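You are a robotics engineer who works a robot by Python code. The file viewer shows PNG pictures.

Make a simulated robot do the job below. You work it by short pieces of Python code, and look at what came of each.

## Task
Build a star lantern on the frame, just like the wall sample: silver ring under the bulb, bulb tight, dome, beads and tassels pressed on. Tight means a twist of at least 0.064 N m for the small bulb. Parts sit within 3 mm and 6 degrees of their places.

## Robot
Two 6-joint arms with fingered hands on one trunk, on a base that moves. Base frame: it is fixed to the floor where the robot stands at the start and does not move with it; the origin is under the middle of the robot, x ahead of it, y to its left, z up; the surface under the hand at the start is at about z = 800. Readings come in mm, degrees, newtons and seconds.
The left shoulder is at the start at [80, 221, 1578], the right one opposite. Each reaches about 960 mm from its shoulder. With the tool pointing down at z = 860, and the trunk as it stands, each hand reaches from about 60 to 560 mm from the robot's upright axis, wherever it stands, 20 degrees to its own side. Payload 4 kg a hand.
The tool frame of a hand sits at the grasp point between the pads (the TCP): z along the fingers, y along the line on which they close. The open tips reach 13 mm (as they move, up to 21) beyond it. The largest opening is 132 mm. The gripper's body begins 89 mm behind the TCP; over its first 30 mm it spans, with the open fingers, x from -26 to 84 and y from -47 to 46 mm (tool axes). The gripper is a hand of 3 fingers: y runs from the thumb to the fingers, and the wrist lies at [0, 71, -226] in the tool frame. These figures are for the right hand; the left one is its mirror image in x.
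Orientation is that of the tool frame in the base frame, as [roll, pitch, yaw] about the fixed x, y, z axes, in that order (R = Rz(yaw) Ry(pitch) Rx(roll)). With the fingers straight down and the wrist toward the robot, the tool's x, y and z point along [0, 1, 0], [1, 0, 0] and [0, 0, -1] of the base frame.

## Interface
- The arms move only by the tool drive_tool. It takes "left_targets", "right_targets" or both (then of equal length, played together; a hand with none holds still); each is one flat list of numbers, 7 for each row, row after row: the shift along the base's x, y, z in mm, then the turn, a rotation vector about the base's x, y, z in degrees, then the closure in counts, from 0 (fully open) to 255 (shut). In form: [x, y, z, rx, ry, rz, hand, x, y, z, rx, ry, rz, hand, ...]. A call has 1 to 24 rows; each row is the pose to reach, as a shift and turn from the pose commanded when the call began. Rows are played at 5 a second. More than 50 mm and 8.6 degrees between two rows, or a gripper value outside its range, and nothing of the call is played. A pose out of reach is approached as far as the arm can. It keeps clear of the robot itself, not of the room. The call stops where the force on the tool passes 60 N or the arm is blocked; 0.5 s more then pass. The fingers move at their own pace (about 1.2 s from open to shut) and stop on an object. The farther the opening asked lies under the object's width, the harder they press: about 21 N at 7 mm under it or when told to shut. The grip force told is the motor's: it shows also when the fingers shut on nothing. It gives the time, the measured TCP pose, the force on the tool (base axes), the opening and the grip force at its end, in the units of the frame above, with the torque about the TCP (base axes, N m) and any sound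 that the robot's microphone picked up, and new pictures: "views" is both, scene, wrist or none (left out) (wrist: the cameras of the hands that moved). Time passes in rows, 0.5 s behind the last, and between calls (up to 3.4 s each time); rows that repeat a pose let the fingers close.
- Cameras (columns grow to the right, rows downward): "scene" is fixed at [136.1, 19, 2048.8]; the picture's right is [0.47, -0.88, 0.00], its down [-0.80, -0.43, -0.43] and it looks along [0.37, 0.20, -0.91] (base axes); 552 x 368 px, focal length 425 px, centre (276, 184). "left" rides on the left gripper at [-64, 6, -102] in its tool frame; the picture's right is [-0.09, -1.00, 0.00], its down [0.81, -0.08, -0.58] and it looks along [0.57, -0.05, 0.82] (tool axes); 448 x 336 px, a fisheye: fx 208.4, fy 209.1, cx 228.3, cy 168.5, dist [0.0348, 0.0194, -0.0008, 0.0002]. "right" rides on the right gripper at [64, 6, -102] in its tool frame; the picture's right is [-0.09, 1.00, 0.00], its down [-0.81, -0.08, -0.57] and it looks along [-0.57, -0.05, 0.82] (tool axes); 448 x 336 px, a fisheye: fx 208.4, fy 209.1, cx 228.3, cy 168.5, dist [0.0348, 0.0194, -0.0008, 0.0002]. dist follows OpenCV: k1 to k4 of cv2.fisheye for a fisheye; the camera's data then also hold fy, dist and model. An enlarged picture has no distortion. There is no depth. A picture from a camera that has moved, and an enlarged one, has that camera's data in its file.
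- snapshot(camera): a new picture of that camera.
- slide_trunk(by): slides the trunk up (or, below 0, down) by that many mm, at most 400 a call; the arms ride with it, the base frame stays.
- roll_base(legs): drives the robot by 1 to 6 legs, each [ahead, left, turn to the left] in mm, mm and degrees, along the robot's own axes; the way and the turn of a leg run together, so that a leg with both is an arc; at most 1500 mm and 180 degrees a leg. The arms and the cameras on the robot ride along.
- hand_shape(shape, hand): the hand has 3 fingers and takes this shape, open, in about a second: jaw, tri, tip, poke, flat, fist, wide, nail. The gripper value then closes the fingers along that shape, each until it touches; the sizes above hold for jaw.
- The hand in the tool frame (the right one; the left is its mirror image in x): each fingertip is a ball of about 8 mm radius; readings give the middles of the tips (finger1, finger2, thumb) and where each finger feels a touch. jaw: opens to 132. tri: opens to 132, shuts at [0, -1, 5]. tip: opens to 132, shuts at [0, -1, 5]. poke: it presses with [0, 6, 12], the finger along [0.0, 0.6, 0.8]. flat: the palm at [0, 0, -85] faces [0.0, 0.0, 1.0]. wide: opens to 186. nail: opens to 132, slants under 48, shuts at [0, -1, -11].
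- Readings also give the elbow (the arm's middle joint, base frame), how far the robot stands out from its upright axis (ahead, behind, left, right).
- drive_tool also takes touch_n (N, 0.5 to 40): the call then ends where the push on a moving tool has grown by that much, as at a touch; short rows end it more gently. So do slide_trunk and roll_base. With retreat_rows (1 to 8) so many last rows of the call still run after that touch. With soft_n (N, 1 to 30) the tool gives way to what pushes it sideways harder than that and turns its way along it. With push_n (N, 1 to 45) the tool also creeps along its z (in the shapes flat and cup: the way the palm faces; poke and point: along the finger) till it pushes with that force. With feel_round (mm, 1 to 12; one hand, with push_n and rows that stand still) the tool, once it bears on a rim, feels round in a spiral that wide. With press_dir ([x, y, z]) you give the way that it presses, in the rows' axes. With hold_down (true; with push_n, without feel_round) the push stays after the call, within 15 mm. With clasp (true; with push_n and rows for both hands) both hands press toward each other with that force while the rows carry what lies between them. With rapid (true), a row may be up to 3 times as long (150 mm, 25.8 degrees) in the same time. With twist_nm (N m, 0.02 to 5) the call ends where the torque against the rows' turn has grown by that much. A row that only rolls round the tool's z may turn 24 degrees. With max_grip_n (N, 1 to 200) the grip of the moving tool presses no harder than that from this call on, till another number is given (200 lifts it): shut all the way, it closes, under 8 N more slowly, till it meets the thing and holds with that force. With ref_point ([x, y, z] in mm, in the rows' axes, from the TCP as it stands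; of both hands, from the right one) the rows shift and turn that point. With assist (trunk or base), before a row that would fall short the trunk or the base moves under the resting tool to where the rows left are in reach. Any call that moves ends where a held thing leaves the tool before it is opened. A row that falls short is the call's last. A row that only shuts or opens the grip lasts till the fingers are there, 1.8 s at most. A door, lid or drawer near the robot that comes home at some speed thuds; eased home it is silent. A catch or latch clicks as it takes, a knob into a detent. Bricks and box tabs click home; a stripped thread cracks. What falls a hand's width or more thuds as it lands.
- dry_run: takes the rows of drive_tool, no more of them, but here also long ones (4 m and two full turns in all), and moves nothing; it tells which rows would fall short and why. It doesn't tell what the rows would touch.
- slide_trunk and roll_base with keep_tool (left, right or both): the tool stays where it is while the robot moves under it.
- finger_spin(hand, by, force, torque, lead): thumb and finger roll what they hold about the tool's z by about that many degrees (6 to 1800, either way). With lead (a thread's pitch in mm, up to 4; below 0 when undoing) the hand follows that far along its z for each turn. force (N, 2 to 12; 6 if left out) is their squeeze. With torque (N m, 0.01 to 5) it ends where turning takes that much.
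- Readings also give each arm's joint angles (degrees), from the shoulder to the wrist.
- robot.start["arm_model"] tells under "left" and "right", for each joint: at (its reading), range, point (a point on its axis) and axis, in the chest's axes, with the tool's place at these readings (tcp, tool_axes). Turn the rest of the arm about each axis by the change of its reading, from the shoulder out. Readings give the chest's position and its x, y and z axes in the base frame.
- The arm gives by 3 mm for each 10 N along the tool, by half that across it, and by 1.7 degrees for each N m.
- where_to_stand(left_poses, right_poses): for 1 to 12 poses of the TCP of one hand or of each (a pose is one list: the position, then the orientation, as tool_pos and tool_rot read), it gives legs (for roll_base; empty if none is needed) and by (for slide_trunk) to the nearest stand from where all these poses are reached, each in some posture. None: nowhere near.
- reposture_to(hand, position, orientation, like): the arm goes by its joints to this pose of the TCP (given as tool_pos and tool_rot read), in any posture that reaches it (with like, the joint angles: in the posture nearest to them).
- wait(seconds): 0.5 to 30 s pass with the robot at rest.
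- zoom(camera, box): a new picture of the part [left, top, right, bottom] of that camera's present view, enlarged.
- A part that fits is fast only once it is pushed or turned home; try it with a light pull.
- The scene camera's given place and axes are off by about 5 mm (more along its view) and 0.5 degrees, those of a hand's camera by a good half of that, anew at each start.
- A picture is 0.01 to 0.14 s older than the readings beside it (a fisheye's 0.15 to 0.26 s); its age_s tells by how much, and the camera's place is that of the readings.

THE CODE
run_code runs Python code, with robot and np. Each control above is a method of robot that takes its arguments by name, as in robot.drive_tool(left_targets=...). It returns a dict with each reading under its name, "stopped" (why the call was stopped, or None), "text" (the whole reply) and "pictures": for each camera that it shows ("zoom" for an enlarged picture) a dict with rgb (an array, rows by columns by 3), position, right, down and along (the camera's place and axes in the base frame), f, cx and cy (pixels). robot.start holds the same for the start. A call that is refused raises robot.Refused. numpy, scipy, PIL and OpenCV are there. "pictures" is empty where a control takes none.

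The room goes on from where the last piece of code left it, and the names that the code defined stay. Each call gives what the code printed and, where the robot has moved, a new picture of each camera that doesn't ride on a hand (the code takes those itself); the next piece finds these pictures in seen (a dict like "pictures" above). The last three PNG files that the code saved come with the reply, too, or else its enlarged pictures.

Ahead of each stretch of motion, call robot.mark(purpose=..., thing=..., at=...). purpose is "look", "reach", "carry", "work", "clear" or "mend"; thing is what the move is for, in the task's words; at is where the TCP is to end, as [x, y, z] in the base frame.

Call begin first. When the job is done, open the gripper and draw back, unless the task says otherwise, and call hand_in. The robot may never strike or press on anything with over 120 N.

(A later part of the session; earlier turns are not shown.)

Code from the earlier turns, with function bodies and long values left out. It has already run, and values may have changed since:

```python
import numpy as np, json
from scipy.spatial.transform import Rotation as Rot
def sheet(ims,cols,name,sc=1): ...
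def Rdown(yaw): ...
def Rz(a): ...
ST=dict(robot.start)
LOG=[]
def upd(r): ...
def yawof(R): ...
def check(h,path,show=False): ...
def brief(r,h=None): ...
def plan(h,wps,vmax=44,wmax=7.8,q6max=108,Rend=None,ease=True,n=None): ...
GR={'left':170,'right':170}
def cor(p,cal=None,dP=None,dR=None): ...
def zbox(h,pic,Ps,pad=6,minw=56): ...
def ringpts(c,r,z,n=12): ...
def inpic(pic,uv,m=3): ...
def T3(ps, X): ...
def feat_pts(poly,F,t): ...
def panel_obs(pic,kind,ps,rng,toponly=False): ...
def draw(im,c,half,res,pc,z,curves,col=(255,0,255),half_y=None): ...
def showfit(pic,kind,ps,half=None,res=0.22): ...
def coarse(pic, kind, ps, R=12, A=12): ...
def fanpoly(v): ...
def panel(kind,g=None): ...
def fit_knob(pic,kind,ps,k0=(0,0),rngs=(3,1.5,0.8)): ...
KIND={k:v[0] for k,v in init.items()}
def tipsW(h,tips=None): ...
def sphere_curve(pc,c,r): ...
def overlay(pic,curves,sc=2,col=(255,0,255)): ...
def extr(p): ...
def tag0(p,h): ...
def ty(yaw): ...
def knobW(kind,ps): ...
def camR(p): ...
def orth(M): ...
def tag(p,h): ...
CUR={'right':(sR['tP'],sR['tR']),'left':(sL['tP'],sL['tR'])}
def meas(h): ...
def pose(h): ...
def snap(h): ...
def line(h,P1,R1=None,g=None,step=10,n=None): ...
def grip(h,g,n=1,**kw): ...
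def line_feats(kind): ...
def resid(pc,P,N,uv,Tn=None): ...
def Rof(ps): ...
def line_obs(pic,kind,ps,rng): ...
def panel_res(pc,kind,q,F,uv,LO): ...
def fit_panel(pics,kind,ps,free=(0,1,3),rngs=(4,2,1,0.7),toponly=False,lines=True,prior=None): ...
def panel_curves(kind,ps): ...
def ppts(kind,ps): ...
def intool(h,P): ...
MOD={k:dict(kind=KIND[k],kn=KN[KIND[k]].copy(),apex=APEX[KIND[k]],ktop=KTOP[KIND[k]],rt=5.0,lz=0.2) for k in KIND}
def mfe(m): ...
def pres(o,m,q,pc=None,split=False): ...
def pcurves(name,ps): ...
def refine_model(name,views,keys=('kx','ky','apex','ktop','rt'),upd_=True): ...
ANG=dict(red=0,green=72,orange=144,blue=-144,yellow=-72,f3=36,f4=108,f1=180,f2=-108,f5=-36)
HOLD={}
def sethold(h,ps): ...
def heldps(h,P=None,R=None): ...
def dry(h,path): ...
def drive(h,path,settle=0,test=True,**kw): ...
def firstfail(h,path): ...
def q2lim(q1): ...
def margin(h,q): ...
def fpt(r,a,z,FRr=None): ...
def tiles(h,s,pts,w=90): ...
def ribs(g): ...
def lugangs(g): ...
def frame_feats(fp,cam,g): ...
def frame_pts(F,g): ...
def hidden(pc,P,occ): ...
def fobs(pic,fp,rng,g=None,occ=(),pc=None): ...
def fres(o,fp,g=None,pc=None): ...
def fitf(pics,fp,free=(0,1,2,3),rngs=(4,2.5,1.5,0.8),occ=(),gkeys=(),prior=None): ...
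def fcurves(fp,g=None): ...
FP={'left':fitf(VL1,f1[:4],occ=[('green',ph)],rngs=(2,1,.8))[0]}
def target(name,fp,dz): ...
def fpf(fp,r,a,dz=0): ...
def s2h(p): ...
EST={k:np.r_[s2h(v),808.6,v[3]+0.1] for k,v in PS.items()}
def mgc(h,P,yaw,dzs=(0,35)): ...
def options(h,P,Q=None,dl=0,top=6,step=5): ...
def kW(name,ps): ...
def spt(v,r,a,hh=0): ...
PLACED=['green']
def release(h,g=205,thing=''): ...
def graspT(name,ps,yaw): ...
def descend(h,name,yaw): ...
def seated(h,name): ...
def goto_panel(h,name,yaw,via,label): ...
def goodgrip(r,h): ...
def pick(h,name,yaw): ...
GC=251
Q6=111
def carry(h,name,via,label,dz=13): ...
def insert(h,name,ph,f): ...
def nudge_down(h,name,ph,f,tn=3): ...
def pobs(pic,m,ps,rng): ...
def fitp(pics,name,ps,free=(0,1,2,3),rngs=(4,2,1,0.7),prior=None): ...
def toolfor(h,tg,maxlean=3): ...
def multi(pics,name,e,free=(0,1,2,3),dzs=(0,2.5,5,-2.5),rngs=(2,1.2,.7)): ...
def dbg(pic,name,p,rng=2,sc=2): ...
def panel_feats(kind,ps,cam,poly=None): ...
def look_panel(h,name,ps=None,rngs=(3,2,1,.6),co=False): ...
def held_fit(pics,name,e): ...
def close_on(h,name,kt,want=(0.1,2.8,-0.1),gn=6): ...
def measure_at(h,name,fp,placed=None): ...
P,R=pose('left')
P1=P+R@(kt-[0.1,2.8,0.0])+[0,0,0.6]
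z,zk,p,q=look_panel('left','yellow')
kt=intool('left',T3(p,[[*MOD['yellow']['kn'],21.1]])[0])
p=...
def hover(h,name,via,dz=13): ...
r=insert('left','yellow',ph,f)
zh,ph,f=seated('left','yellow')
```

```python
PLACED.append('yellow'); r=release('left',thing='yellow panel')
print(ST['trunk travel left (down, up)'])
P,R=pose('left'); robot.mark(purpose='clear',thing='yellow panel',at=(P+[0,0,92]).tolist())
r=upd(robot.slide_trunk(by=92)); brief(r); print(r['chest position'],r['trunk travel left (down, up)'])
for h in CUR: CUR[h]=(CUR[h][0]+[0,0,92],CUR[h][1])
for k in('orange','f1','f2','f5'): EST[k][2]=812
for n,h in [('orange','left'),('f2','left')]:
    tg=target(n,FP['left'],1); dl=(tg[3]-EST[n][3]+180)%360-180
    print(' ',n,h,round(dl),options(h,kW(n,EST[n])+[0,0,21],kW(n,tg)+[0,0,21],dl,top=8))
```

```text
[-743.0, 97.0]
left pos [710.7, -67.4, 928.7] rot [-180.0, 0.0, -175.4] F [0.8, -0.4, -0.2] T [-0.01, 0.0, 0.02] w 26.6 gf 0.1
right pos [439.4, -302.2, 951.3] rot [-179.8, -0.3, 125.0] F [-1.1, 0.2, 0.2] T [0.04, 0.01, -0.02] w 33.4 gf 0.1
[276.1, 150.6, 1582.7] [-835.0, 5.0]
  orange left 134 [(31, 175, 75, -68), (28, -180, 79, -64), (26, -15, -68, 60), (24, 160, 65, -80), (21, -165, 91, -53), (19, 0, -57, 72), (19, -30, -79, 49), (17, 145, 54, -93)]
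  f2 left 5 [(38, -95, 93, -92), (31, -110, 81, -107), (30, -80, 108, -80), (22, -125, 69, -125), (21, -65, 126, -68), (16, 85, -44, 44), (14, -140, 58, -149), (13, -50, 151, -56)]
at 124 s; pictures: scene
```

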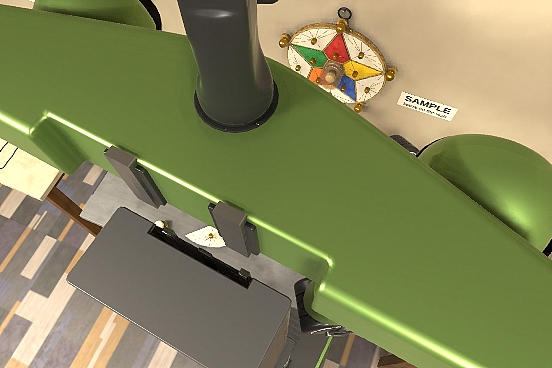

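```python
def goto_panel(h,name,yaw,via,label,lift=30):
    P,R=pose(h); T=graspT(name,EST[name],yaw); y0=yawof(R); y0+=360*np.round((via[0][3]-y0)/360)
    robot.mark(purpose='reach',thing=label,at=T.tolist())
    p=plan(h,([(P[0],P[1],P[2]+lift,y0,GR[h])] if lift else [])+[(*v,198) for v in via]+[(T[0],T[1],T[2]+30,yaw,195)],q6max=Q6); print(check(h,p))
    r=drive(h,p,settle=2); brief(r,h)
    z,zk,p,q=look_panel(h,name); print('est',EST[name],'seen',p,q); EST[name]=p
    return z,zk,p,q
def descend(h,name,yaw):
    T=graspT(name,EST[name],yaw)
    r=drive(h,line(h,T,Rdown(yaw),g=205,step=7),settle=2,touch_n=3); brief(r,h)
    z,zk,p,q=look_panel(h,name); EST[name]=p
    kt=intool(h,T3(p,[[*MOD[name]['kn'],MOD[name]['ktop']]])[0]); print(p,q,'knob top in tool',kt)
    return z,zk,kt,r
def pick(h,name,yaw):
    z,zk,kt,r=descend(h,name,yaw)
    if r['stopped'] or h+'_touch' in r['text'] or abs(kt[0])>3.5 or abs(kt[1]-2.8)>3.5 or not(-3<kt[2]<4):
        print('CHECK before closing'); sheet([overlay(z,pcurves(name,EST[name]),1.2),overlay(zk,pcurves(name,EST[name]),1.2)],2,'a.png'); return False
    z,zk,p,r=close_on(h,name,kt); return goodgrip(r,h) and np.hypot(*p[4:])<4
z,zk,p,q=goto_panel('left','orange',175,[(685,150,905,180)],'orange panel',lift=0)
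ok=pick('left','orange',175); print(ok)
if ok:
    p,Pt=hover('left','orange',[(700,240,868,140),(710,150,880,50),(650,65,882,-25)]); check('left',p,True)
```

```text
n=10 margin=34.2 maxdq=7.5 maxtilt=0
left pos [660.2, 281.0, 864.4] rot [-179.8, 0.3, 175.1] F [0.1, -0.5, 0.0] T [-0.03, 0.0, -0.04] w 31.2 gf 0.1
  | left_mean force: [-0.09, 0.27, -0.05]
  | right_mean force: [0.23, 0.18, -0.18]
  | left joints allow a turn about the tool's z of: [270.0, -70.0]
est [666.45 285.82 812.    16.93] seen [665.64 287.77 810.65  16.81] 91/106 64/69 19/45
left pos [661.7, 284.0, 829.8] rot [-179.8, 0.0, 175.0] F [0.0, 0.7, 1.5] T [-0.01, 0.02, 0.0] w 24.6 gf 0.1
  | left_mean force: [0.1, 0.14, -0.62]
  | right_mean force: [0.36, 0.08, -0.38]
  | left joints allow a turn about the tool's z of: [270.0, -70.0]
[667.1  286.88 812.73  16.92] 77/80 29/38 15/39 knob top in tool [ 0.34  1.66 -2.05]
left pos [661.4, 282.0, 832.6] rot [-179.9, 0.0, 175.0] F [-0.5, -0.3, -0.6] T [0.01, -0.01, 0.0] w 3.1 gf 5.7
  | left_mean force: [0.08, -0.05, 0.39]
  | left_touch: [[-6.0, 7.6, 5.5], [5.8, 8.3, 5.0], [0.1, -1.7, 3.5]]
  | right_mean force: [-0.12, 0.17, -0.09]
  | left joints allow a turn about the tool's z of: [270.0, -70.0]
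[[-12.2, 11.3, 4.6], [11.9, 10.9, 4.9], [0.4, -8.6, 3.5]]
held [666.84 288.37 812.77  17.35  -0.14  -0.85] 65/67 23/25 12/33 knob top in tool [ 0.48  5.   -1.31]
True
n=32 margin=4.6 maxdq=5.9 maxtilt=4 (True, 'every row is in reach')
[662.15 281.1  857.06] yaw 174 tilt 0 g 251 [ -3.05  -6.23   0.    81.4   40.82 -80.25  78.62]
[673.02 271.79 862.81] yaw 167 tilt 0 g 251 [ -4.67  -3.37   0.    79.5   39.85 -84.71  74.8 ]
[682.88 262.6  864.85] yaw 159 tilt 0 g 251 [ -6.31  -0.37   0.    76.62  38.7  -88.44  70.38]
[691.48 253.53 866.14] yaw 152 tilt 0 g 251 [ -7.96   2.54   0.    73.53  37.28 -91.82  65.72]
[698.04 244.67 867.25] yaw 144 tilt 0 g 251 [ -9.65   5.18   0.    70.56  35.56 -94.94  60.9 ]
[700.77 236.25 868.72] yaw 137 tilt 0 g 251 [-11.41   7.19   0.    68.32  33.58 -97.94  56.08]
[702.36 228.19 870.25] yaw 129 tilt 0 g 251 [ -13.19    8.99    0.     66.29   31.32 -100.74   51.14]
[703.79 220.4  871.69] yaw 121 tilt 0 g 251 [ -14.98   10.72    0.     64.27   28.77 -103.25   46.01]
[705.07 212.82 873.03] yaw 114 tilt 0 g 251 [ -16.78   12.3     0.     62.39   25.95 -105.42   40.68]
[706.19 205.41 874.27] yaw 106 tilt 1 g 251 [ -18.58   13.59    0.     60.9    22.87 -107.17   35.14]
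[707.16 198.13 875.4 ] yaw 99 tilt 1 g 251 [ -20.38   14.47    0.     60.     19.55 -108.44   29.43]
[707.98 190.92 876.42] yaw 91 tilt 2 g 251 [ -22.19   15.02    0.     59.58   16.04 -109.29   23.66]
[708.66 183.7  877.33] yaw 84 tilt 3 g 251 [ -24.03   15.51    0.     59.23   12.36 -109.85   17.88]
[709.2  176.39 878.13] yaw 76 tilt 4 g 251 [ -25.91   16.13    0.     58.6     8.54 -110.24   12.14]
[709.6  168.95 878.82] yaw 68 tilt 4 g 251 [ -27.81   16.93    0.     57.62    4.63 -110.43    6.43]
[709.86 161.35 879.39] yaw 61 tilt 4 g 251 [ -29.72   17.84    0.     56.38    0.69 -110.4     0.73]
[709.99 153.54 879.84] yaw 53 tilt 3 g 251 [ -31.63   18.95    0.     54.74   -3.24 -110.13   -4.94]
[709.64 145.52 880.18] yaw 46 tilt 3 g 251 [ -33.52   20.27    0.     52.63   -7.09 -109.67  -10.56]
[707.33 137.39 880.49] yaw 38 tilt 2 g 251 [ -35.5    21.39    0.     50.76  -10.78 -109.13  -16.07]
[703.18 129.13 880.79] yaw 31 tilt 1 g 251 [ -37.56   21.92    0.     49.8   -14.3  -108.43  -21.5 ]
[697.52 120.71 881.07] yaw 23 tilt 0 g 251 [ -39.72   21.71    0.     50.09  -17.66 -107.52  -26.84]
[690.71 112.18 881.31] yaw 16 tilt 0 g 251 [ -41.96   20.92    0.     51.32  -20.83 -106.4   -32.06]
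[683.12 103.55 881.53] yaw 8 tilt 0 g 251 [ -44.23   19.86    0.     52.97  -23.82 -105.04  -37.17]
[675.12  94.83 881.71] yaw 0 tilt 0 g 251 [ -46.51   18.71    0.     54.73  -26.59 -103.42  -42.17]
[667.07  86.02 881.85] yaw -7 tilt 0 g 251 [ -48.74   17.57    0.     56.45  -29.15 -101.51  -47.08]
[659.34  77.15 881.95] yaw -15 tilt 0 g 251 [-50.89  16.48   0.    58.06 -31.51 -99.3  -51.92]
[652.29  68.21 882.  ] yaw -22 tilt 0 g 251 [-52.91  15.49   0.    59.49 -33.65 -96.76 -56.71]
[646.    59.15 881.88] yaw -30 tilt 0 g 251 [-54.77  14.61   0.    60.71 -35.57 -93.88 -61.47]
[639.72  49.88 881.28] yaw -37 tilt 0 g 251 [-56.53  13.81   0.    61.73 -37.22 -90.7  -66.12]
[633.41  40.52 879.91] yaw -45 tilt 0 g 251 [-58.19  13.07   0.    62.5  -38.63 -87.19 -70.65]
[627.81  32.17 870.4 ] yaw -52 tilt 0 g 251 [-59.57  13.05   0.    60.83 -39.78 -82.6  -73.58]
[627.81  32.17 851.15] yaw -52 tilt 0 g 251 [-59.57  14.74   0.    54.93 -40.21 -79.38 -70.84]
at 131 s; pictures: scene, a.png
```

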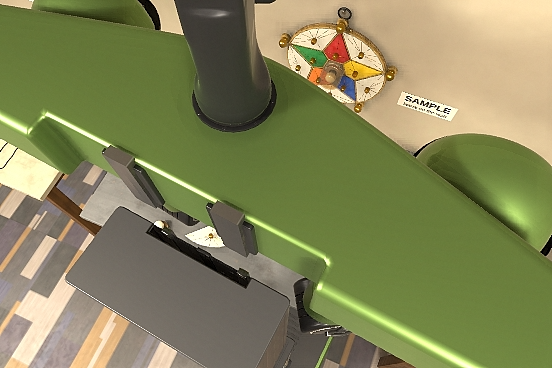

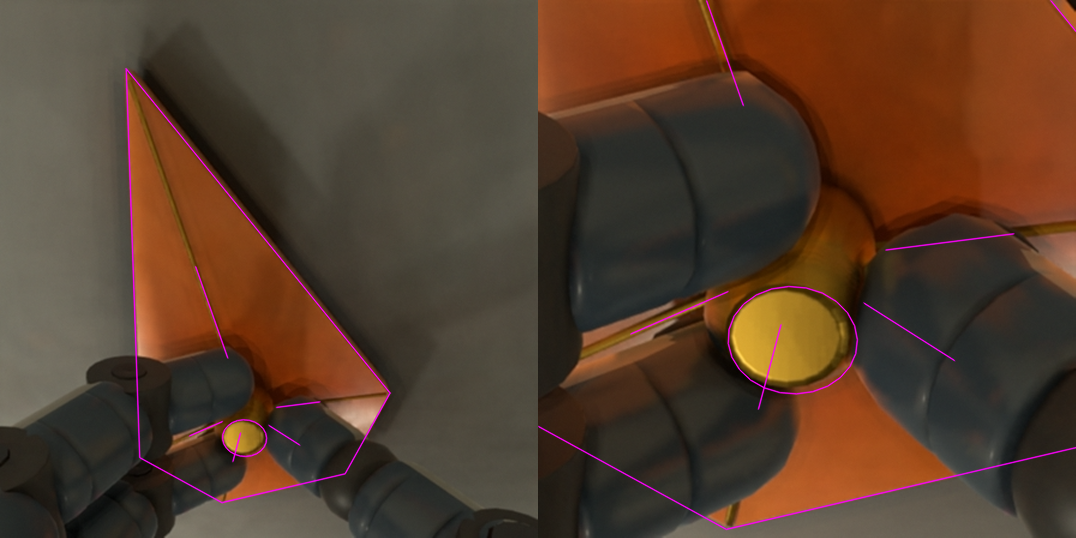

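```python
ph,f=carry('left','orange',[(700,240,868,140),(710,150,880,50),(650,65,884,-25)],'orange panel')
```

```text
n=32 margin=4.6 maxdq=5.9 maxtilt=4 (True, 'every row is in reach')
left pos [700.9, 230.9, 870.0] rot [180.0, 0.0, 131.1] F [0.7, 0.7, 0.4] T [-0.03, -0.02, -0.02] w 1.3 gf 5.8
STOPPED: stopped in row 9 (left hand): the held thing left the tool; the commanded pose is now the measured one
  | left joints allow a turn about the tool's z of: [240.0, -110.0]
  | stopped in row 9 (left hand): the held thing left the tool; the commanded pose is now the measured one
at 133 s; pictures: scene
```

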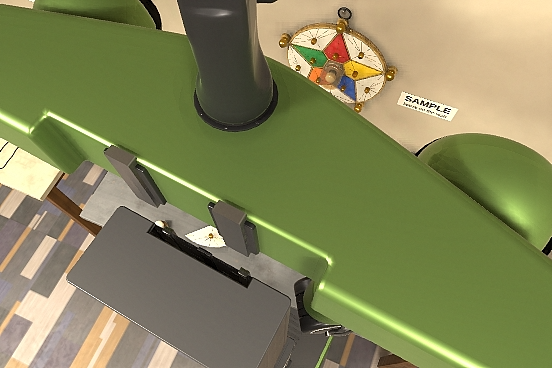

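```python
r=upd(robot.wait(seconds=0.5)); brief(r,'left'); print(r['left_fingertips'])
sL=snap('left'); P,R=pose('left'); zz=zbox('left',sL,ringpts(P,75,812))
sheet([overlay(sL,[],1.7),overlay(zz,[],1.3)],2,'a.png')
for l in LOG[-12:]: print(l['t'],l['left_grip_width'],l['left_grasp_force'],l['left_fingertips'],l.get('left_touch'))
```

```text
left pos [702.5, 231.2, 868.6] rot [-179.8, -0.1, 131.5] F [0.1, -0.5, 0.3] T [-0.02, -0.03, -0.01] w 1.3 gf 6.3
  | left_mean force: [0.45, 0.1, -0.26]
  | right_mean force: [-0.41, 0.04, -0.05]
[[-11.9, 7.2, 4.3], [12.1, 6.0, 4.3], [0.4, -4.1, 1.7]]
112.6 4.4 5.9 [[-11.5, 8.8, 5.0], [12.6, 11.2, 4.8], [-0.7, -9.4, 4.6]] [[-6.0, 6.5, 4.8], [6.1, 6.3, 5.6], [-0.2, -4.2, 4.1]]
115.6 4.0 6.0 [[-11.5, 8.8, 5.0], [12.5, 10.2, 5.2], [-0.7, -9.4, 4.6]] [[-5.7, 6.4, 4.5], [5.9, 7.7, 4.9], [-1.0, -3.9, 4.8]]
119.0 4.2 5.9 [[-11.5, 8.8, 5.0], [12.5, 10.2, 5.2], [-0.7, -9.4, 4.6]] [[-7.4, 5.3, 4.9], [6.2, 6.5, 5.1], [-1.3, -4.1, 4.4]]
121.1 4.1 5.6 [[-11.5, 8.8, 5.0], [12.5, 10.2, 5.2], [-0.7, -9.4, 4.6]] [[-7.0, 6.2, 6.4], [6.1, 7.3, 4.5], [0.1, -2.9, 4.4]]
121.6 3.9 6.2 [[-11.5, 8.8, 5.0], [12.5, 10.2, 5.2], [-0.7, -9.4, 4.6]] [[-6.6, 6.6, 6.6], [5.8, 6.7, 5.6], [0.4, -3.2, 3.9]]
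122.6 26.3 0.0 [[-12.4, 20.8, 5.5], [12.3, 21.4, 7.0], [-0.1, -22.2, 3.5]] None
124.4 26.6 0.1 [[-12.4, 20.8, 5.5], [12.3, 21.4, 7.0], [-0.1, -22.2, 3.5]] None
127.4 31.2 0.1 [[-12.0, 23.8, 5.5], [11.3, 23.3, 6.3], [-0.5, -24.1, 4.8]] None
129.3 24.6 0.1 [[-11.0, 21.3, 4.9], [11.4, 20.8, 4.1], [-0.1, -22.0, 4.8]] None
131.0 3.1 5.7 [[-12.2, 11.3, 4.6], [11.9, 10.9, 4.9], [0.4, -8.6, 3.5]] [[-6.0, 7.6, 5.5], [5.8, 8.3, 5.0], [0.1, -1.7, 3.5]]
133.1 1.3 5.8 [[-11.9, 7.2, 4.3], [12.1, 6.0, 4.3], [0.4, -4.1, 1.7]] None
133.7 1.3 6.3 [[-11.9, 7.2, 4.3], [12.1, 6.0, 4.3], [0.4, -4.1, 1.7]] None
at 134 s; pictures: scene, a.png
```

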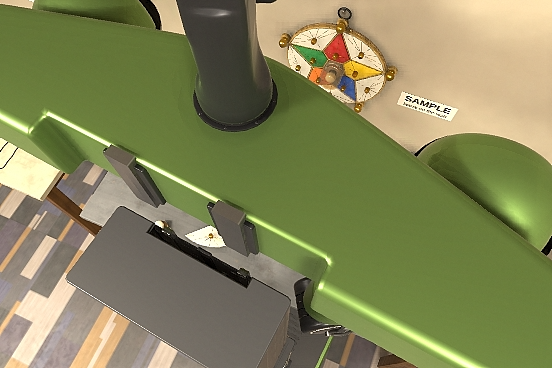

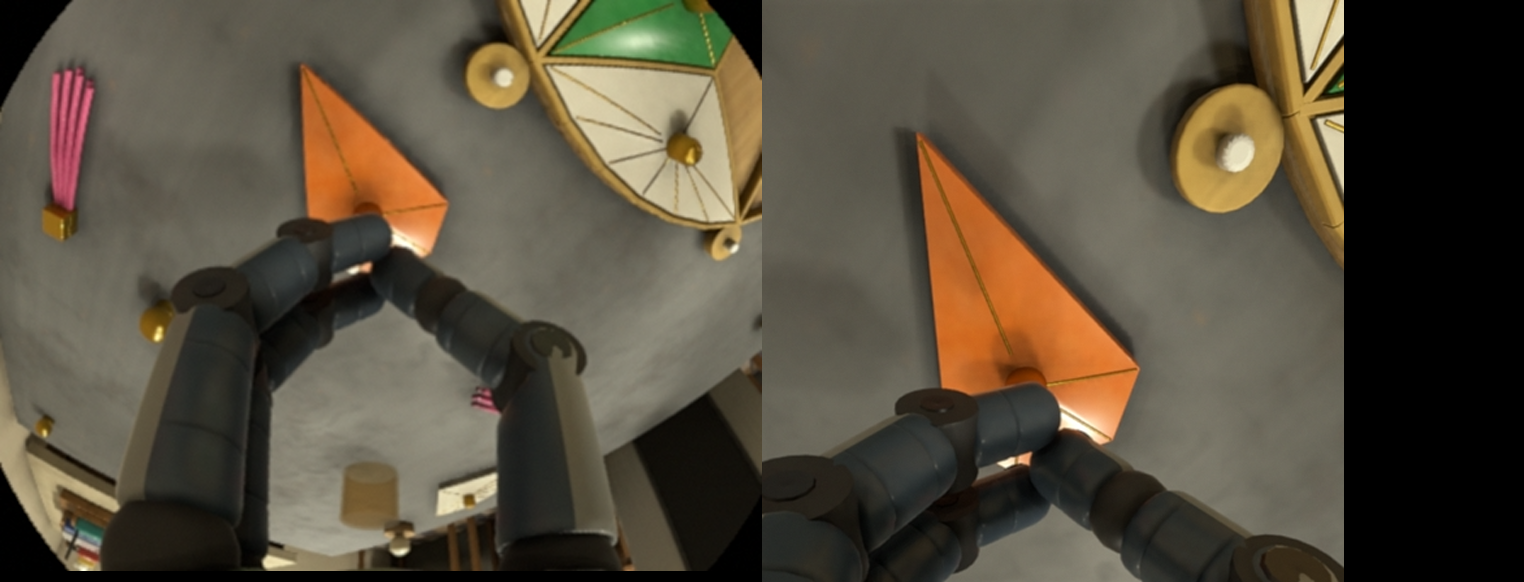

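```python
LEAN=-3.5
def Rg(yaw): return Rdown(yaw)@Rot.from_euler('x',LEAN,degrees=True).as_matrix()
def graspT(name,ps,yaw):
    k=T3(ps,[[*MOD[name]['kn'],MOD[name]['ktop']]])[0]; return k-Rg(yaw)@WANT
WANT=np.array([0.1,2.3,-0.6])
def goto_panel(h,name,yaw,via,label,lift=30,purpose='reach'):
    P,R=pose(h); T=graspT(name,EST[name],yaw); y0=yawof(R); y0+=360*np.round(((via[0][3] if via else yaw)-y0)/360)
    robot.mark(purpose=purpose,thing=label,at=T.tolist())
    p=plan(h,([(P[0],P[1],P[2]+lift,y0,GR[h])] if lift else [])+[(*v,198) for v in via]+[(T[0],T[1],T[2]+30,yaw,195)],q6max=Q6,Rend=Rg(yaw)); print(check(h,p))
    r=drive(h,p,settle=2); brief(r,h)
    z,zk,p,q=look_panel(h,name); print('est',EST[name],'seen',p,q); EST[name]=p
    return z,zk,p,q
def descend(h,name,yaw):
    T=graspT(name,EST[name],yaw)+[0,0,0.7]
    r=drive(h,line(h,T,Rg(yaw),g=205,step=7),settle=2,touch_n=3); brief(r,h)
    z,zk,p,q=look_panel(h,name); EST[name]=p
    kt=intool(h,T3(p,[[*MOD[name]['kn'],MOD[name]['ktop']]])[0]); print(p,q,'knob top in tool',kt)
    return z,zk,kt,r
_close=close_on
def close_on(h,name,kt): return _close(h,name,kt,want=WANT,gn=4.5)
def toolfor(h,tg,maxlean=3):
    o,M=HOLD[h]; R=Rz(tg[3])@M.T; Rn=Rg(yawof(R))
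    E=Rot.from_matrix(R@Rn.T).as_rotvec(); a=np.degrees(np.linalg.norm(E))
    k=0 if a<1.8 else min(0.6,maxlean/a)
    R=Rot.from_rotvec(E*k).as_matrix()@Rn
    return np.array(tg[:3])-R@o,R
p0=np.array([712,228,812,-27.]); p0=coarse(zz,'kite',p0,R=14,A=10); print(p0)
_,p,q=multi([zz],'orange',p0,rngs=(4,2.5,1.5,.7))[0]; print(p,q); EST['orange']=p
tg=target('orange',FP['left'],1); dl=(tg[3]-p[3]+180)%360-180
print(dl,options('left',kW('orange',p)+[0,0,21],kW('orange',tg)+[0,0,21],dl,top=8))
sheet([overlay(zz,pcurves('orange',p),1.3)],1,'a.png')
```

```text
[711.5 237.5 812.  -22. ]
[711.04 237.5  811.16 -21.75] 59/69 26/26 0/0
172.33372232976956 [(36, -35, -80, 75), (29, -20, -68, 87), (28, -50, -92, 63), (24, 150, 61, -58), (21, -5, -57, 100), (21, -65, -106, 51), (18, 165, 72, -46), (17, 135, 50, -69)]
at 134 s; pictures: a.png
```

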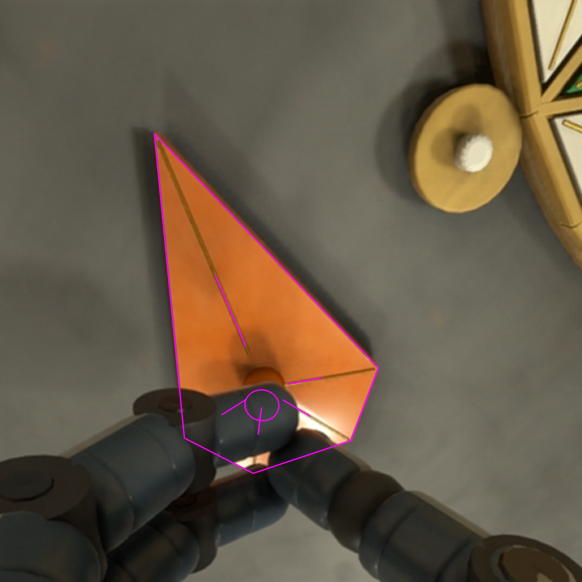

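```python
z,zk,p,q=goto_panel('left','orange',135,[],'orange panel',lift=0,purpose='mend')
ok=pick('left','orange',135); print(ok)
```

```text
n=2 margin=17.3 maxdq=2.2 maxtilt=3
left pos [703.2, 236.9, 861.9] rot [176.7, 0.0, 135.0] F [0.7, 0.5, 0.0] T [0.0, 0.02, -0.01] w 31.0 gf 0.0
  | left_mean force: [0.26, -0.03, -0.21]
  | right_mean force: [0.12, 0.11, 0.26]
  | left joints allow a turn about the tool's z of: [240.0, -100.0]
est [711.04 237.5  811.16 -21.75] seen [711.44 237.39 811.08 -21.7 ] 91/100 69/69 15/53
left pos [705.7, 237.4, 832.1] rot [176.7, 0.0, 135.0] F [0.2, 0.2, 0.0] T [0.0, 0.04, -0.02] w 25.4 gf 0.1
  | left_mean force: [-0.01, -0.53, -0.51]
  | right_mean force: [0.05, 0.29, 0.41]
  | left joints allow a turn about the tool's z of: [240.0, -100.0]
[710.34 237.11 810.17 -21.71] 94/97 43/49 15/37 knob top in tool [0.83 1.54 0.49]
left pos [704.3, 238.6, 829.8] rot [176.7, 0.0, 135.0] F [-0.1, -0.3, 0.3] T [0.0, -0.05, -0.02] w 2.8 gf 4.1
  | left_mean force: [0.06, -0.17, 0.86]
  | left_touch: [[-6.5, 7.8, 8.2], [6.2, 8.2, 5.1], [-1.8, -2.8, 6.3]]
  | right_mean force: [-0.13, -0.03, -0.32]
  | left joints allow a turn about the tool's z of: [240.0, -100.0]
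[[-11.9, 11.2, 6.2], [11.9, 11.3, 5.2], [-0.3, -8.7, 3.6]]
held [712.69 240.01 812.18 -21.57  -0.31   0.01] 92/92 20/23 22/37 knob top in tool [-0.04  5.86 -1.84]
True
at 138 s; pictures: scene, a.png
```

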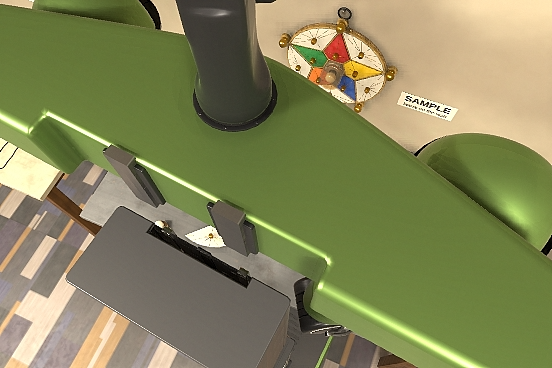

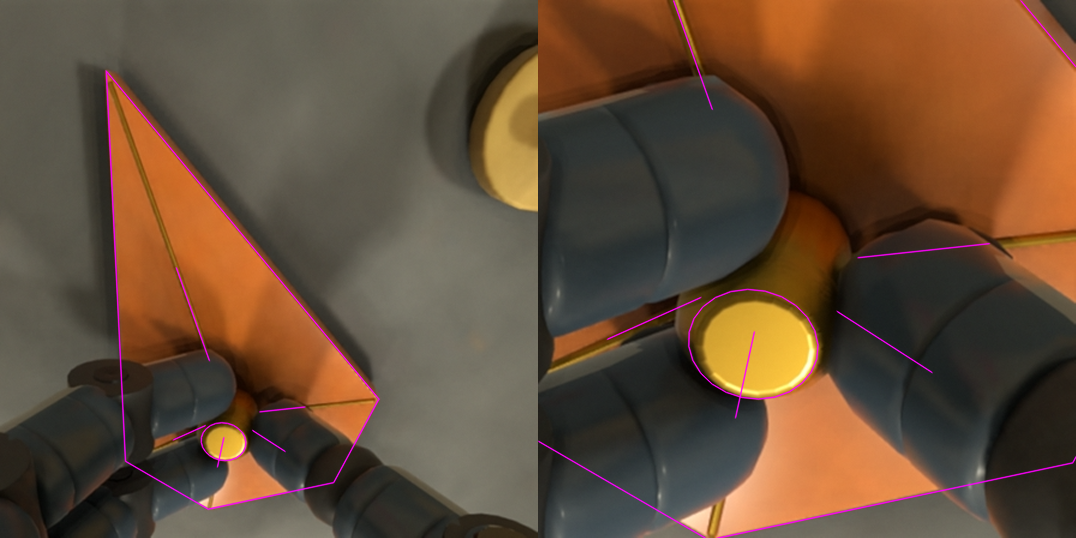

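```python
def held_now(h,name):
    s=snap(h); e=heldps(h); z=zbox(h,s,ppts(KIND[name],e),pad=10); zk=zbox(h,s,[T3(e,[[*MOD[name]['kn'],12]])[0]],minw=75)
    p,q=held_fit([z,zk],name,e); print('  held',p,q,'drift',p-e,'knob top',intool(h,T3(p,[[*MOD[name]['kn'],MOD[name]['ktop']]])[0])); return p,z,zk
P,R=pose('left'); robot.mark(purpose='carry',thing='orange panel',at=[627,32,839])
r=drive('left',line('left',P+[0,0,10],n=2),settle=2); brief(r,'left'); print(r['left_fingertips'])
p1,z1,zk1=held_now('left','orange')
r=upd(robot.wait(seconds=2)); brief(r,'left'); print(r['left_fingertips'])
p2,z2,zk2=held_now('left','orange')
sheet([overlay(zk1,[],1.2),overlay(zk2,[],1.2)],2,'a.png')
```

```text
left pos [703.9, 238.7, 840.5] rot [176.7, 0.0, 135.0] F [-0.6, 0.9, -0.1] T [0.0, 0.01, -0.02] w 2.8 gf 4.5
  | left_mean force: [-0.08, 0.19, 0.3]
  | left_touch: [[-5.7, 8.2, 6.6], [6.3, 7.9, 5.5], [-1.0, -3.9, 5.4]]
  | right_mean force: [-0.04, -0.5, -0.11]
  | left joints allow a turn about the tool's z of: [240.0, -100.0]
[[-11.9, 11.2, 6.2], [11.9, 11.3, 5.2], [-0.3, -8.7, 3.6]]
  held [712.7  240.23 823.51 -21.71   0.08   0.44] 85/86 19/21 22/40 drift [-0.03  0.02  0.   -0.13  0.3   0.35] knob top [-0.17  5.87 -1.88]
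left pos [704.2, 238.7, 840.6] rot [176.7, 0.0, 135.0] F [0.3, 0.1, 0.3] T [-0.03, 0.01, 0.0] w 2.8 gf 4.5
  | left_mean force: [0.2, -0.07, -0.23]
  | left_touch: [[-6.7, 7.0, 6.7], [5.8, 7.9, 4.3], [-1.6, -2.8, 6.6]]
  | right_mean force: [0.0, 0.1, -0.05]
[[-11.9, 11.2, 6.2], [11.9, 11.3, 5.2], [-0.3, -8.7, 3.6]]
  held [713.01 240.27 823.62 -21.73   0.03   0.45] 87/87 18/20 20/40 drift [-0.03  0.06  0.01 -0.16  0.25  0.37] knob top [-0.13  5.92 -1.88]
at 141 s; pictures: scene, a.png
```

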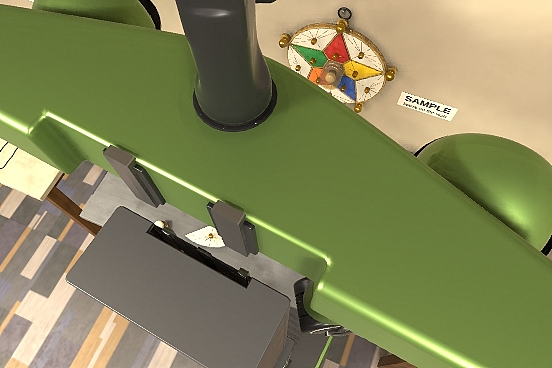

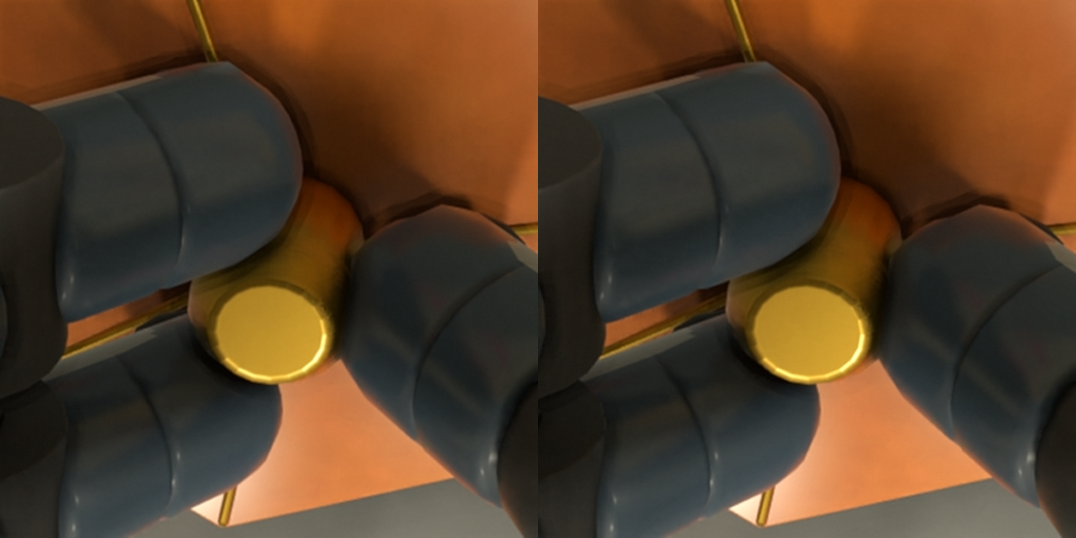

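```python
sethold('left',p2)
def hover(h,name,via,dz=13,lift=16):
    Pt,Rt=toolfor(h,target(name,FP[h],dz)); P,R=pose(h); y0=yawof(R); g=GR[h]
    y0+=360*np.round((via[0][3]-y0)/360); yt=yawof(Rt); yt+=360*np.round((via[-1][3]-yt)/360)
    p=plan(h,([(P[0],P[1],P[2]+lift,y0,g)] if lift else [])+[(*v,g) for v in via]+[(Pt[0],Pt[1],Pt[2]+22,yt,g),(*Pt,yt,g)],Rend=Rt,q6max=Q6,vmax=32,wmax=7.5)
    print(check(h,p),dry(h,p)); return p,Pt
def carry(h,name,via,label,dz=13,lift=16):
    p,Pt=hover(h,name,via,dz,lift)
    robot.mark(purpose='carry',thing=label,at=(Pt-[0,0,12]).tolist())
    r=drive(h,p,settle=3); brief(r,h)
    if r['stopped']: return None,None
    s,zh,ph,f,V=measure_at(h,name,FP[h])
    sheet([overlay(zh,pcurves(name,ph)+fcurves(f),1.5)],1,'a.png'); return ph,f
ph,f=carry('left','orange',[(708,236,858,105),(712,215,868,50),(695,150,878,0),(650,70,882,-35)],'orange panel',lift=0)
```

```text
n=27 margin=4.5 maxdq=6.2 maxtilt=4 (True, 'every row is in reach')
left pos [630.8, 30.5, 845.9] rot [176.6, 0.4, -52.8] F [-0.3, -0.1, -0.4] T [0.0, 0.01, -0.01] w 2.8 gf 4.5
  | left_mean force: [-0.08, -0.36, -0.31]
  | left_touch: [[-5.3, 7.6, 5.5], [5.6, 7.8, 4.9], [-1.1, -3.3, 4.8]]
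  | right_mean force: [0.01, 0.39, 0.28]
  | left joints allow a turn about the tool's z of: [80.0, -120.0]
held [620.41  30.25 829.86 150.55  -0.8   -0.22] 67/67 22/22 36/49 | expected [620.11  30.47 829.8  150.55   0.26  -0.26]
frame [682.02  -5.29 820.08   6.83] 313/358 | held-target [ 1.52  0.3   9.79 -0.28]
at 148 s; pictures: scene, a.png
```

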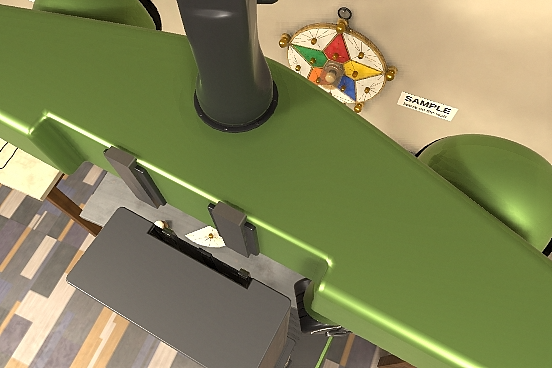

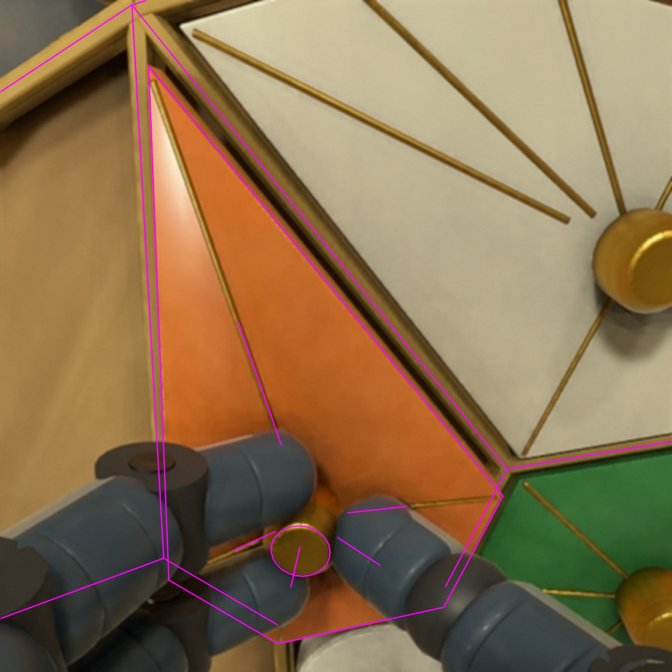

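```python
def insert(h,name,ph,f):
    FP[h]=f; sethold(h,ph); g=GR[h]; dz=min(10.5,ph[2]-f[2]-0.5)
    P1,R1=toolfor(h,target(name,f,dz)); P2,_=toolfor(h,target(name,f,-3))
    path=line(h,P1,R1,n=2); path+=[(P1+(P2-P1)*a,R1,g) for a in np.arange(1,6)/5]
    r=drive(h,path,settle=1,touch_n=2.5); brief(r,h); return r
r=insert('left','orange',ph,f)
zh,ph,f=seated('left','orange')
sheet([overlay(zh,pcurves('orange',ph),1.3)],1,'a.png')
```

```text
left pos [626.0, 32.7, 842.5] rot [176.6, 0.4, -52.7] F [0.6, -0.1, 0.4] T [-0.01, 0.0, 0.01] w 2.7 gf 4.8
STOPPED: stopped in row 6 (left hand): the force on the tool changed by as much as was asked; the commanded pose now lies on the row's line, as far along as the tool got
  | left_touch: [[-6.3, 8.7, 5.8], [5.5, 8.0, 5.2], [-1.6, -3.1, 5.4]]
  | left joints allow a turn about the tool's z of: [80.0, -80.0]
  | stopped in row 6 (left hand): the force on the tool changed by as much as was asked; the commanded pose now lies on the row's line, as far along as the tool got
held [618.45  29.18 825.08 150.25  -1.58   0.  ] 75/78 18/22 41/51 | expected [618.29  29.13 825.22 150.56  -0.81  -0.31]
frame [682.39  -6.5  819.82   6.78] 317/333 | held-target [-0.84  0.39  5.26 -0.53]
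at 150 s; pictures: scene, a.png
```

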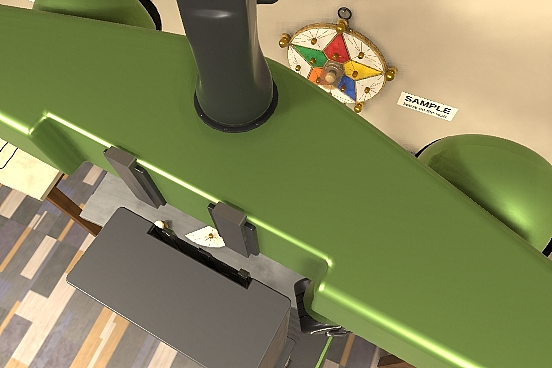

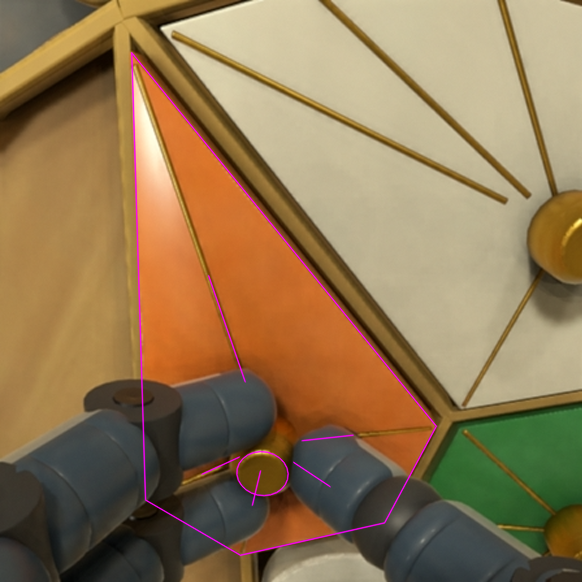

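```python
r=nudge_down('left','orange',ph,f)
zh,ph,f=seated('left','orange')
sheet([overlay(zh,pcurves('orange',ph),1.3)],1,'a.png')
```

```text
left pos [629.0, 30.6, 837.9] rot [176.7, 0.2, -51.9] F [-0.6, -0.7, 0.1] T [0.0, 0.0, 0.01] w 2.8 gf 4.3
STOPPED: stopped in row 6 (left hand): the force on the tool changed by as much as was asked; the commanded pose now lies on the row's line, as far along as the tool got
  | left_touch: [[-6.8, 8.2, 7.9], [5.6, 8.0, 5.3], [-0.8, -3.6, 5.2]]
  | left joints allow a turn about the tool's z of: [80.0, -60.0]
  | stopped in row 6 (left hand): the force on the tool changed by as much as was asked; the commanded pose now lies on the row's line, as far along as the tool got
held [618.92  31.02 820.98 150.6    0.49   0.39] 61/61 8/19 33/47 | expected [619.43  29.79 819.58 151.07  -1.69  -0.05]
frame [682.01  -5.22 818.72   6.77] 325/344 | held-target [ 0.    0.94  2.26 -0.17]
at 152 s; pictures: scene, a.png
```

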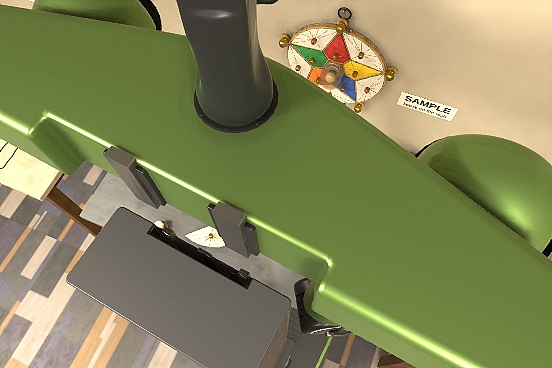

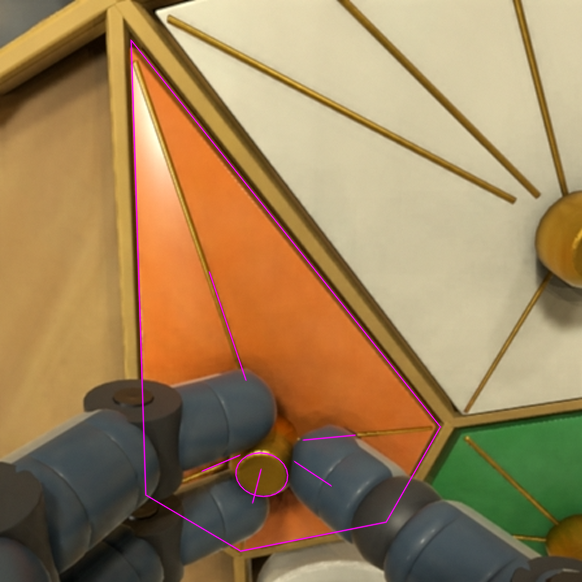

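```python
WANT=np.array([0.1,0.8,-0.3])
PLACED.append('orange'); FP['left']=np.array([681.8,-5.2,819.2,6.75])
r=release('left',thing='orange panel')
z,zk,p,q=goto_panel('left','f2',80,[(665,150,895,-30),(705,400,890,20),(645,630,880,68)],'white fan panel')
def pick(h,name,yaw):
    z,zk,kt,r=descend(h,name,yaw)
    if r['stopped'] or h+'_touch' in r['text'] or abs(kt[0])>3.5 or abs(kt[1]-WANT[1])>3.5 or not(-3<kt[2]<4):
        print('CHECK before closing'); sheet([overlay(z,pcurves(name,EST[name]),1.2),overlay(zk,pcurves(name,EST[name]),1.2)],2,'a.png'); return False
    z,zk,p,r=close_on(h,name,kt); return goodgrip(r,h) and np.hypot(*p[4:])<4
ok=pick('left','f2',80); print(ok)
if ok: p,Pt=hover('left','f2',[(660,620,862,80),(745,380,868,82),(640,90,880,84)])
```

```text
n=20 margin=15.9 maxdq=8.7 maxtilt=3
left pos [598.1, 700.7, 858.4] rot [176.8, -0.2, 80.1] F [-1.3, 0.5, 0.5] T [0.0, 0.03, -0.04] w 29.1 gf 0.0
  | left_mean force: [0.1, 0.15, -0.17]
  | right_mean force: [0.09, 0.0, -0.13]
  | left joints allow a turn about the tool's z of: [110.0, -240.0]
est [597.94 702.15 812.   182.  ] seen [598.07 700.29 810.43 181.92] 106/108 102/102 39/45
left pos [597.8, 703.9, 827.9] rot [176.5, 0.3, 80.1] F [-0.2, 0.2, 0.6] T [-0.04, 0.03, -0.01] w 25.4 gf 0.1
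  | left_mean force: [0.15, -0.3, -0.64]
  | right_mean force: [0.18, 0.55, 0.24]
  | left joints allow a turn about the tool's z of: [110.0, -240.0]
[597.72 703.37 810.81 181.96] 88/89 80/85 26/52 knob top in tool [0.08 1.24 0.92]
left pos [597.8, 703.6, 824.8] rot [176.5, 0.3, 80.1] F [0.5, 0.0, 0.4] T [0.04, 0.01, 0.01] w 2.2 gf 4.2
  | left_mean force: [-0.49, -0.07, 1.7]
  | left_touch: [[-5.5, 7.7, 5.7], [6.0, 8.8, 4.8], [0.9, -4.0, 7.6]]
  | right_mean force: [-0.02, 0.02, 0.23]
  | left joints allow a turn about the tool's z of: [110.0, -240.0]
[[-12.4, 11.5, 5.4], [11.2, 11.5, 6.1], [0.3, -9.5, 4.0]]
held [601.87 702.08 812.24 181.6   -0.34  -0.14] 84/84 62/62 23/41 knob top in tool [ 0.22  5.3  -1.49]
True
n=28 margin=4.6 maxdq=6.8 maxtilt=5 (True, 'every row is in reach')
at 162 s; pictures: scene, a.png
```

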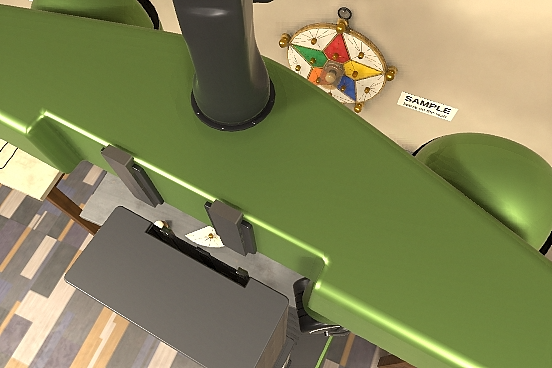

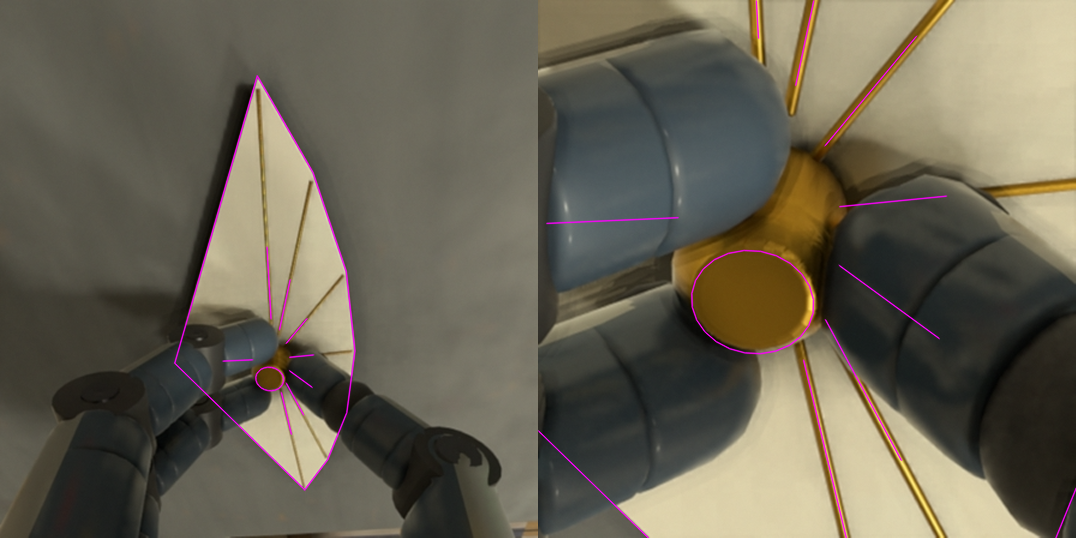

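```python
ph,f=carry('left','f2',[(660,620,858,80),(745,380,868,82),(640,90,880,84)],'white fan panel')
```

```text
n=28 margin=4.5 maxdq=6.8 maxtilt=5 (True, 'every row is in reach')
left pos [565.4, -16.6, 844.3] rot [176.8, -0.1, 85.0] F [-1.1, -0.8, -0.5] T [0.0, 0.03, 0.01] w 2.3 gf 5.0
  | left_mean force: [0.23, -0.01, -0.27]
  | left_touch: [[-6.1, 8.1, 5.3], [6.0, 8.0, 5.9], [1.3, -2.5, 5.1]]
  | right_mean force: [-0.11, -0.13, -0.11]
  | left joints allow a turn about the tool's z of: [230.0, -110.0]
held [ 570.72  -17.7   829.05 -173.29    0.71   -0.48] 87/87 61/61 23/45 | expected [ 570.38  -18.02  829.09 -173.48    0.01   -0.06]
frame [684.86  -3.8  817.26   6.72] 190/226 | held-target [-1.36 -0.62 11.79 -0.01]
at 170 s; pictures: scene, a.png
```

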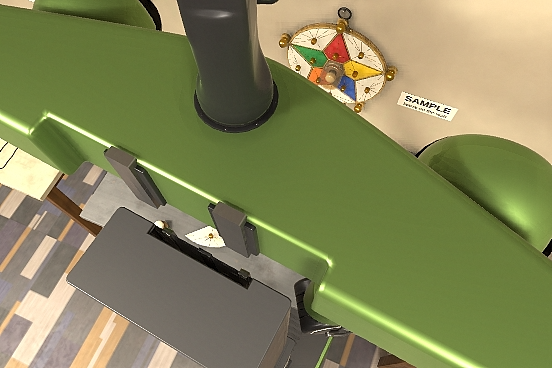

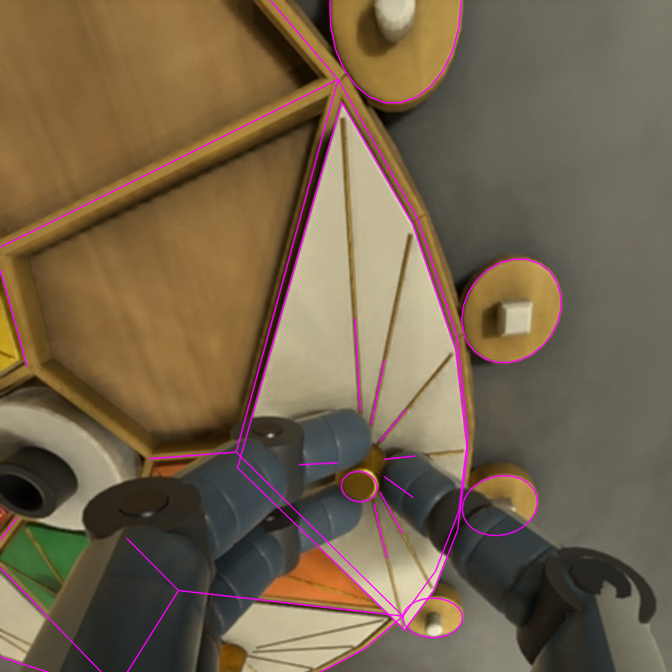

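```python
s=snap('left'); PEGV=[(zbox('left',s,[fpf(f,163,a,0)],minw=56),f.copy(),a) for a in(192,216)]+[(zbox('left',s,[fpf(f,0,0,10)],minw=70),f.copy(),None)]
def insert(h,name,ph,f,gain=0.65):
    FP[h]=f; sethold(h,ph); g=GR[h]; dz=min(10.5,ph[2]-f[2]-0.5)
    P1,R1=toolfor(h,target(name,f,dz)); P2,_=toolfor(h,target(name,f,-3))
    d=ph[:2]-target(name,f,0)[:2]; P1[:2]+=(1-gain)*d; P2[:2]+=(1-gain)*d
    path=line(h,P1,R1,n=2); path+=[(P1+(P2-P1)*a,R1,g) for a in np.arange(1,6)/5]
    r=drive(h,path,settle=1,touch_n=2.5); brief(r,h); return r
r=insert('left','f2',ph,f)
zh,ph,f=seated('left','f2')
sheet([overlay(zh,pcurves('f2',ph),1.3)],1,'a.png')
```

```text
left pos [565.8, -17.5, 834.0] rot [176.8, 0.0, 85.0] F [0.8, 1.1, 0.2] T [0.02, 0.03, 0.0] w 1.8 gf 4.7
STOPPED: stopped in row 8 (left hand): the force on the tool changed by as much as was asked; the commanded pose now lies on the row's line, as far along as the tool got
  | left_touch: [[-6.0, 8.3, 6.9], [6.6, 7.7, 3.6], [1.1, -4.0, 7.3]]
  | left joints allow a turn about the tool's z of: [30.0, -110.0]
  | stopped in row 8 (left hand): the force on the tool changed by as much as was asked; the commanded pose now lies on the row's line, as far along as the tool got
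held [ 570.86  -16.58  820.84 -173.25   -0.28   -0.28] 88/89 61/61 23/45 | expected [ 570.76  -16.56  821.01 -173.25    0.77   -0.37]
frame [684.26  -2.97 819.84   6.68] 270/315 | held-target [-0.62 -0.4   1.    0.06]
at 173 s; pictures: scene, a.png
```

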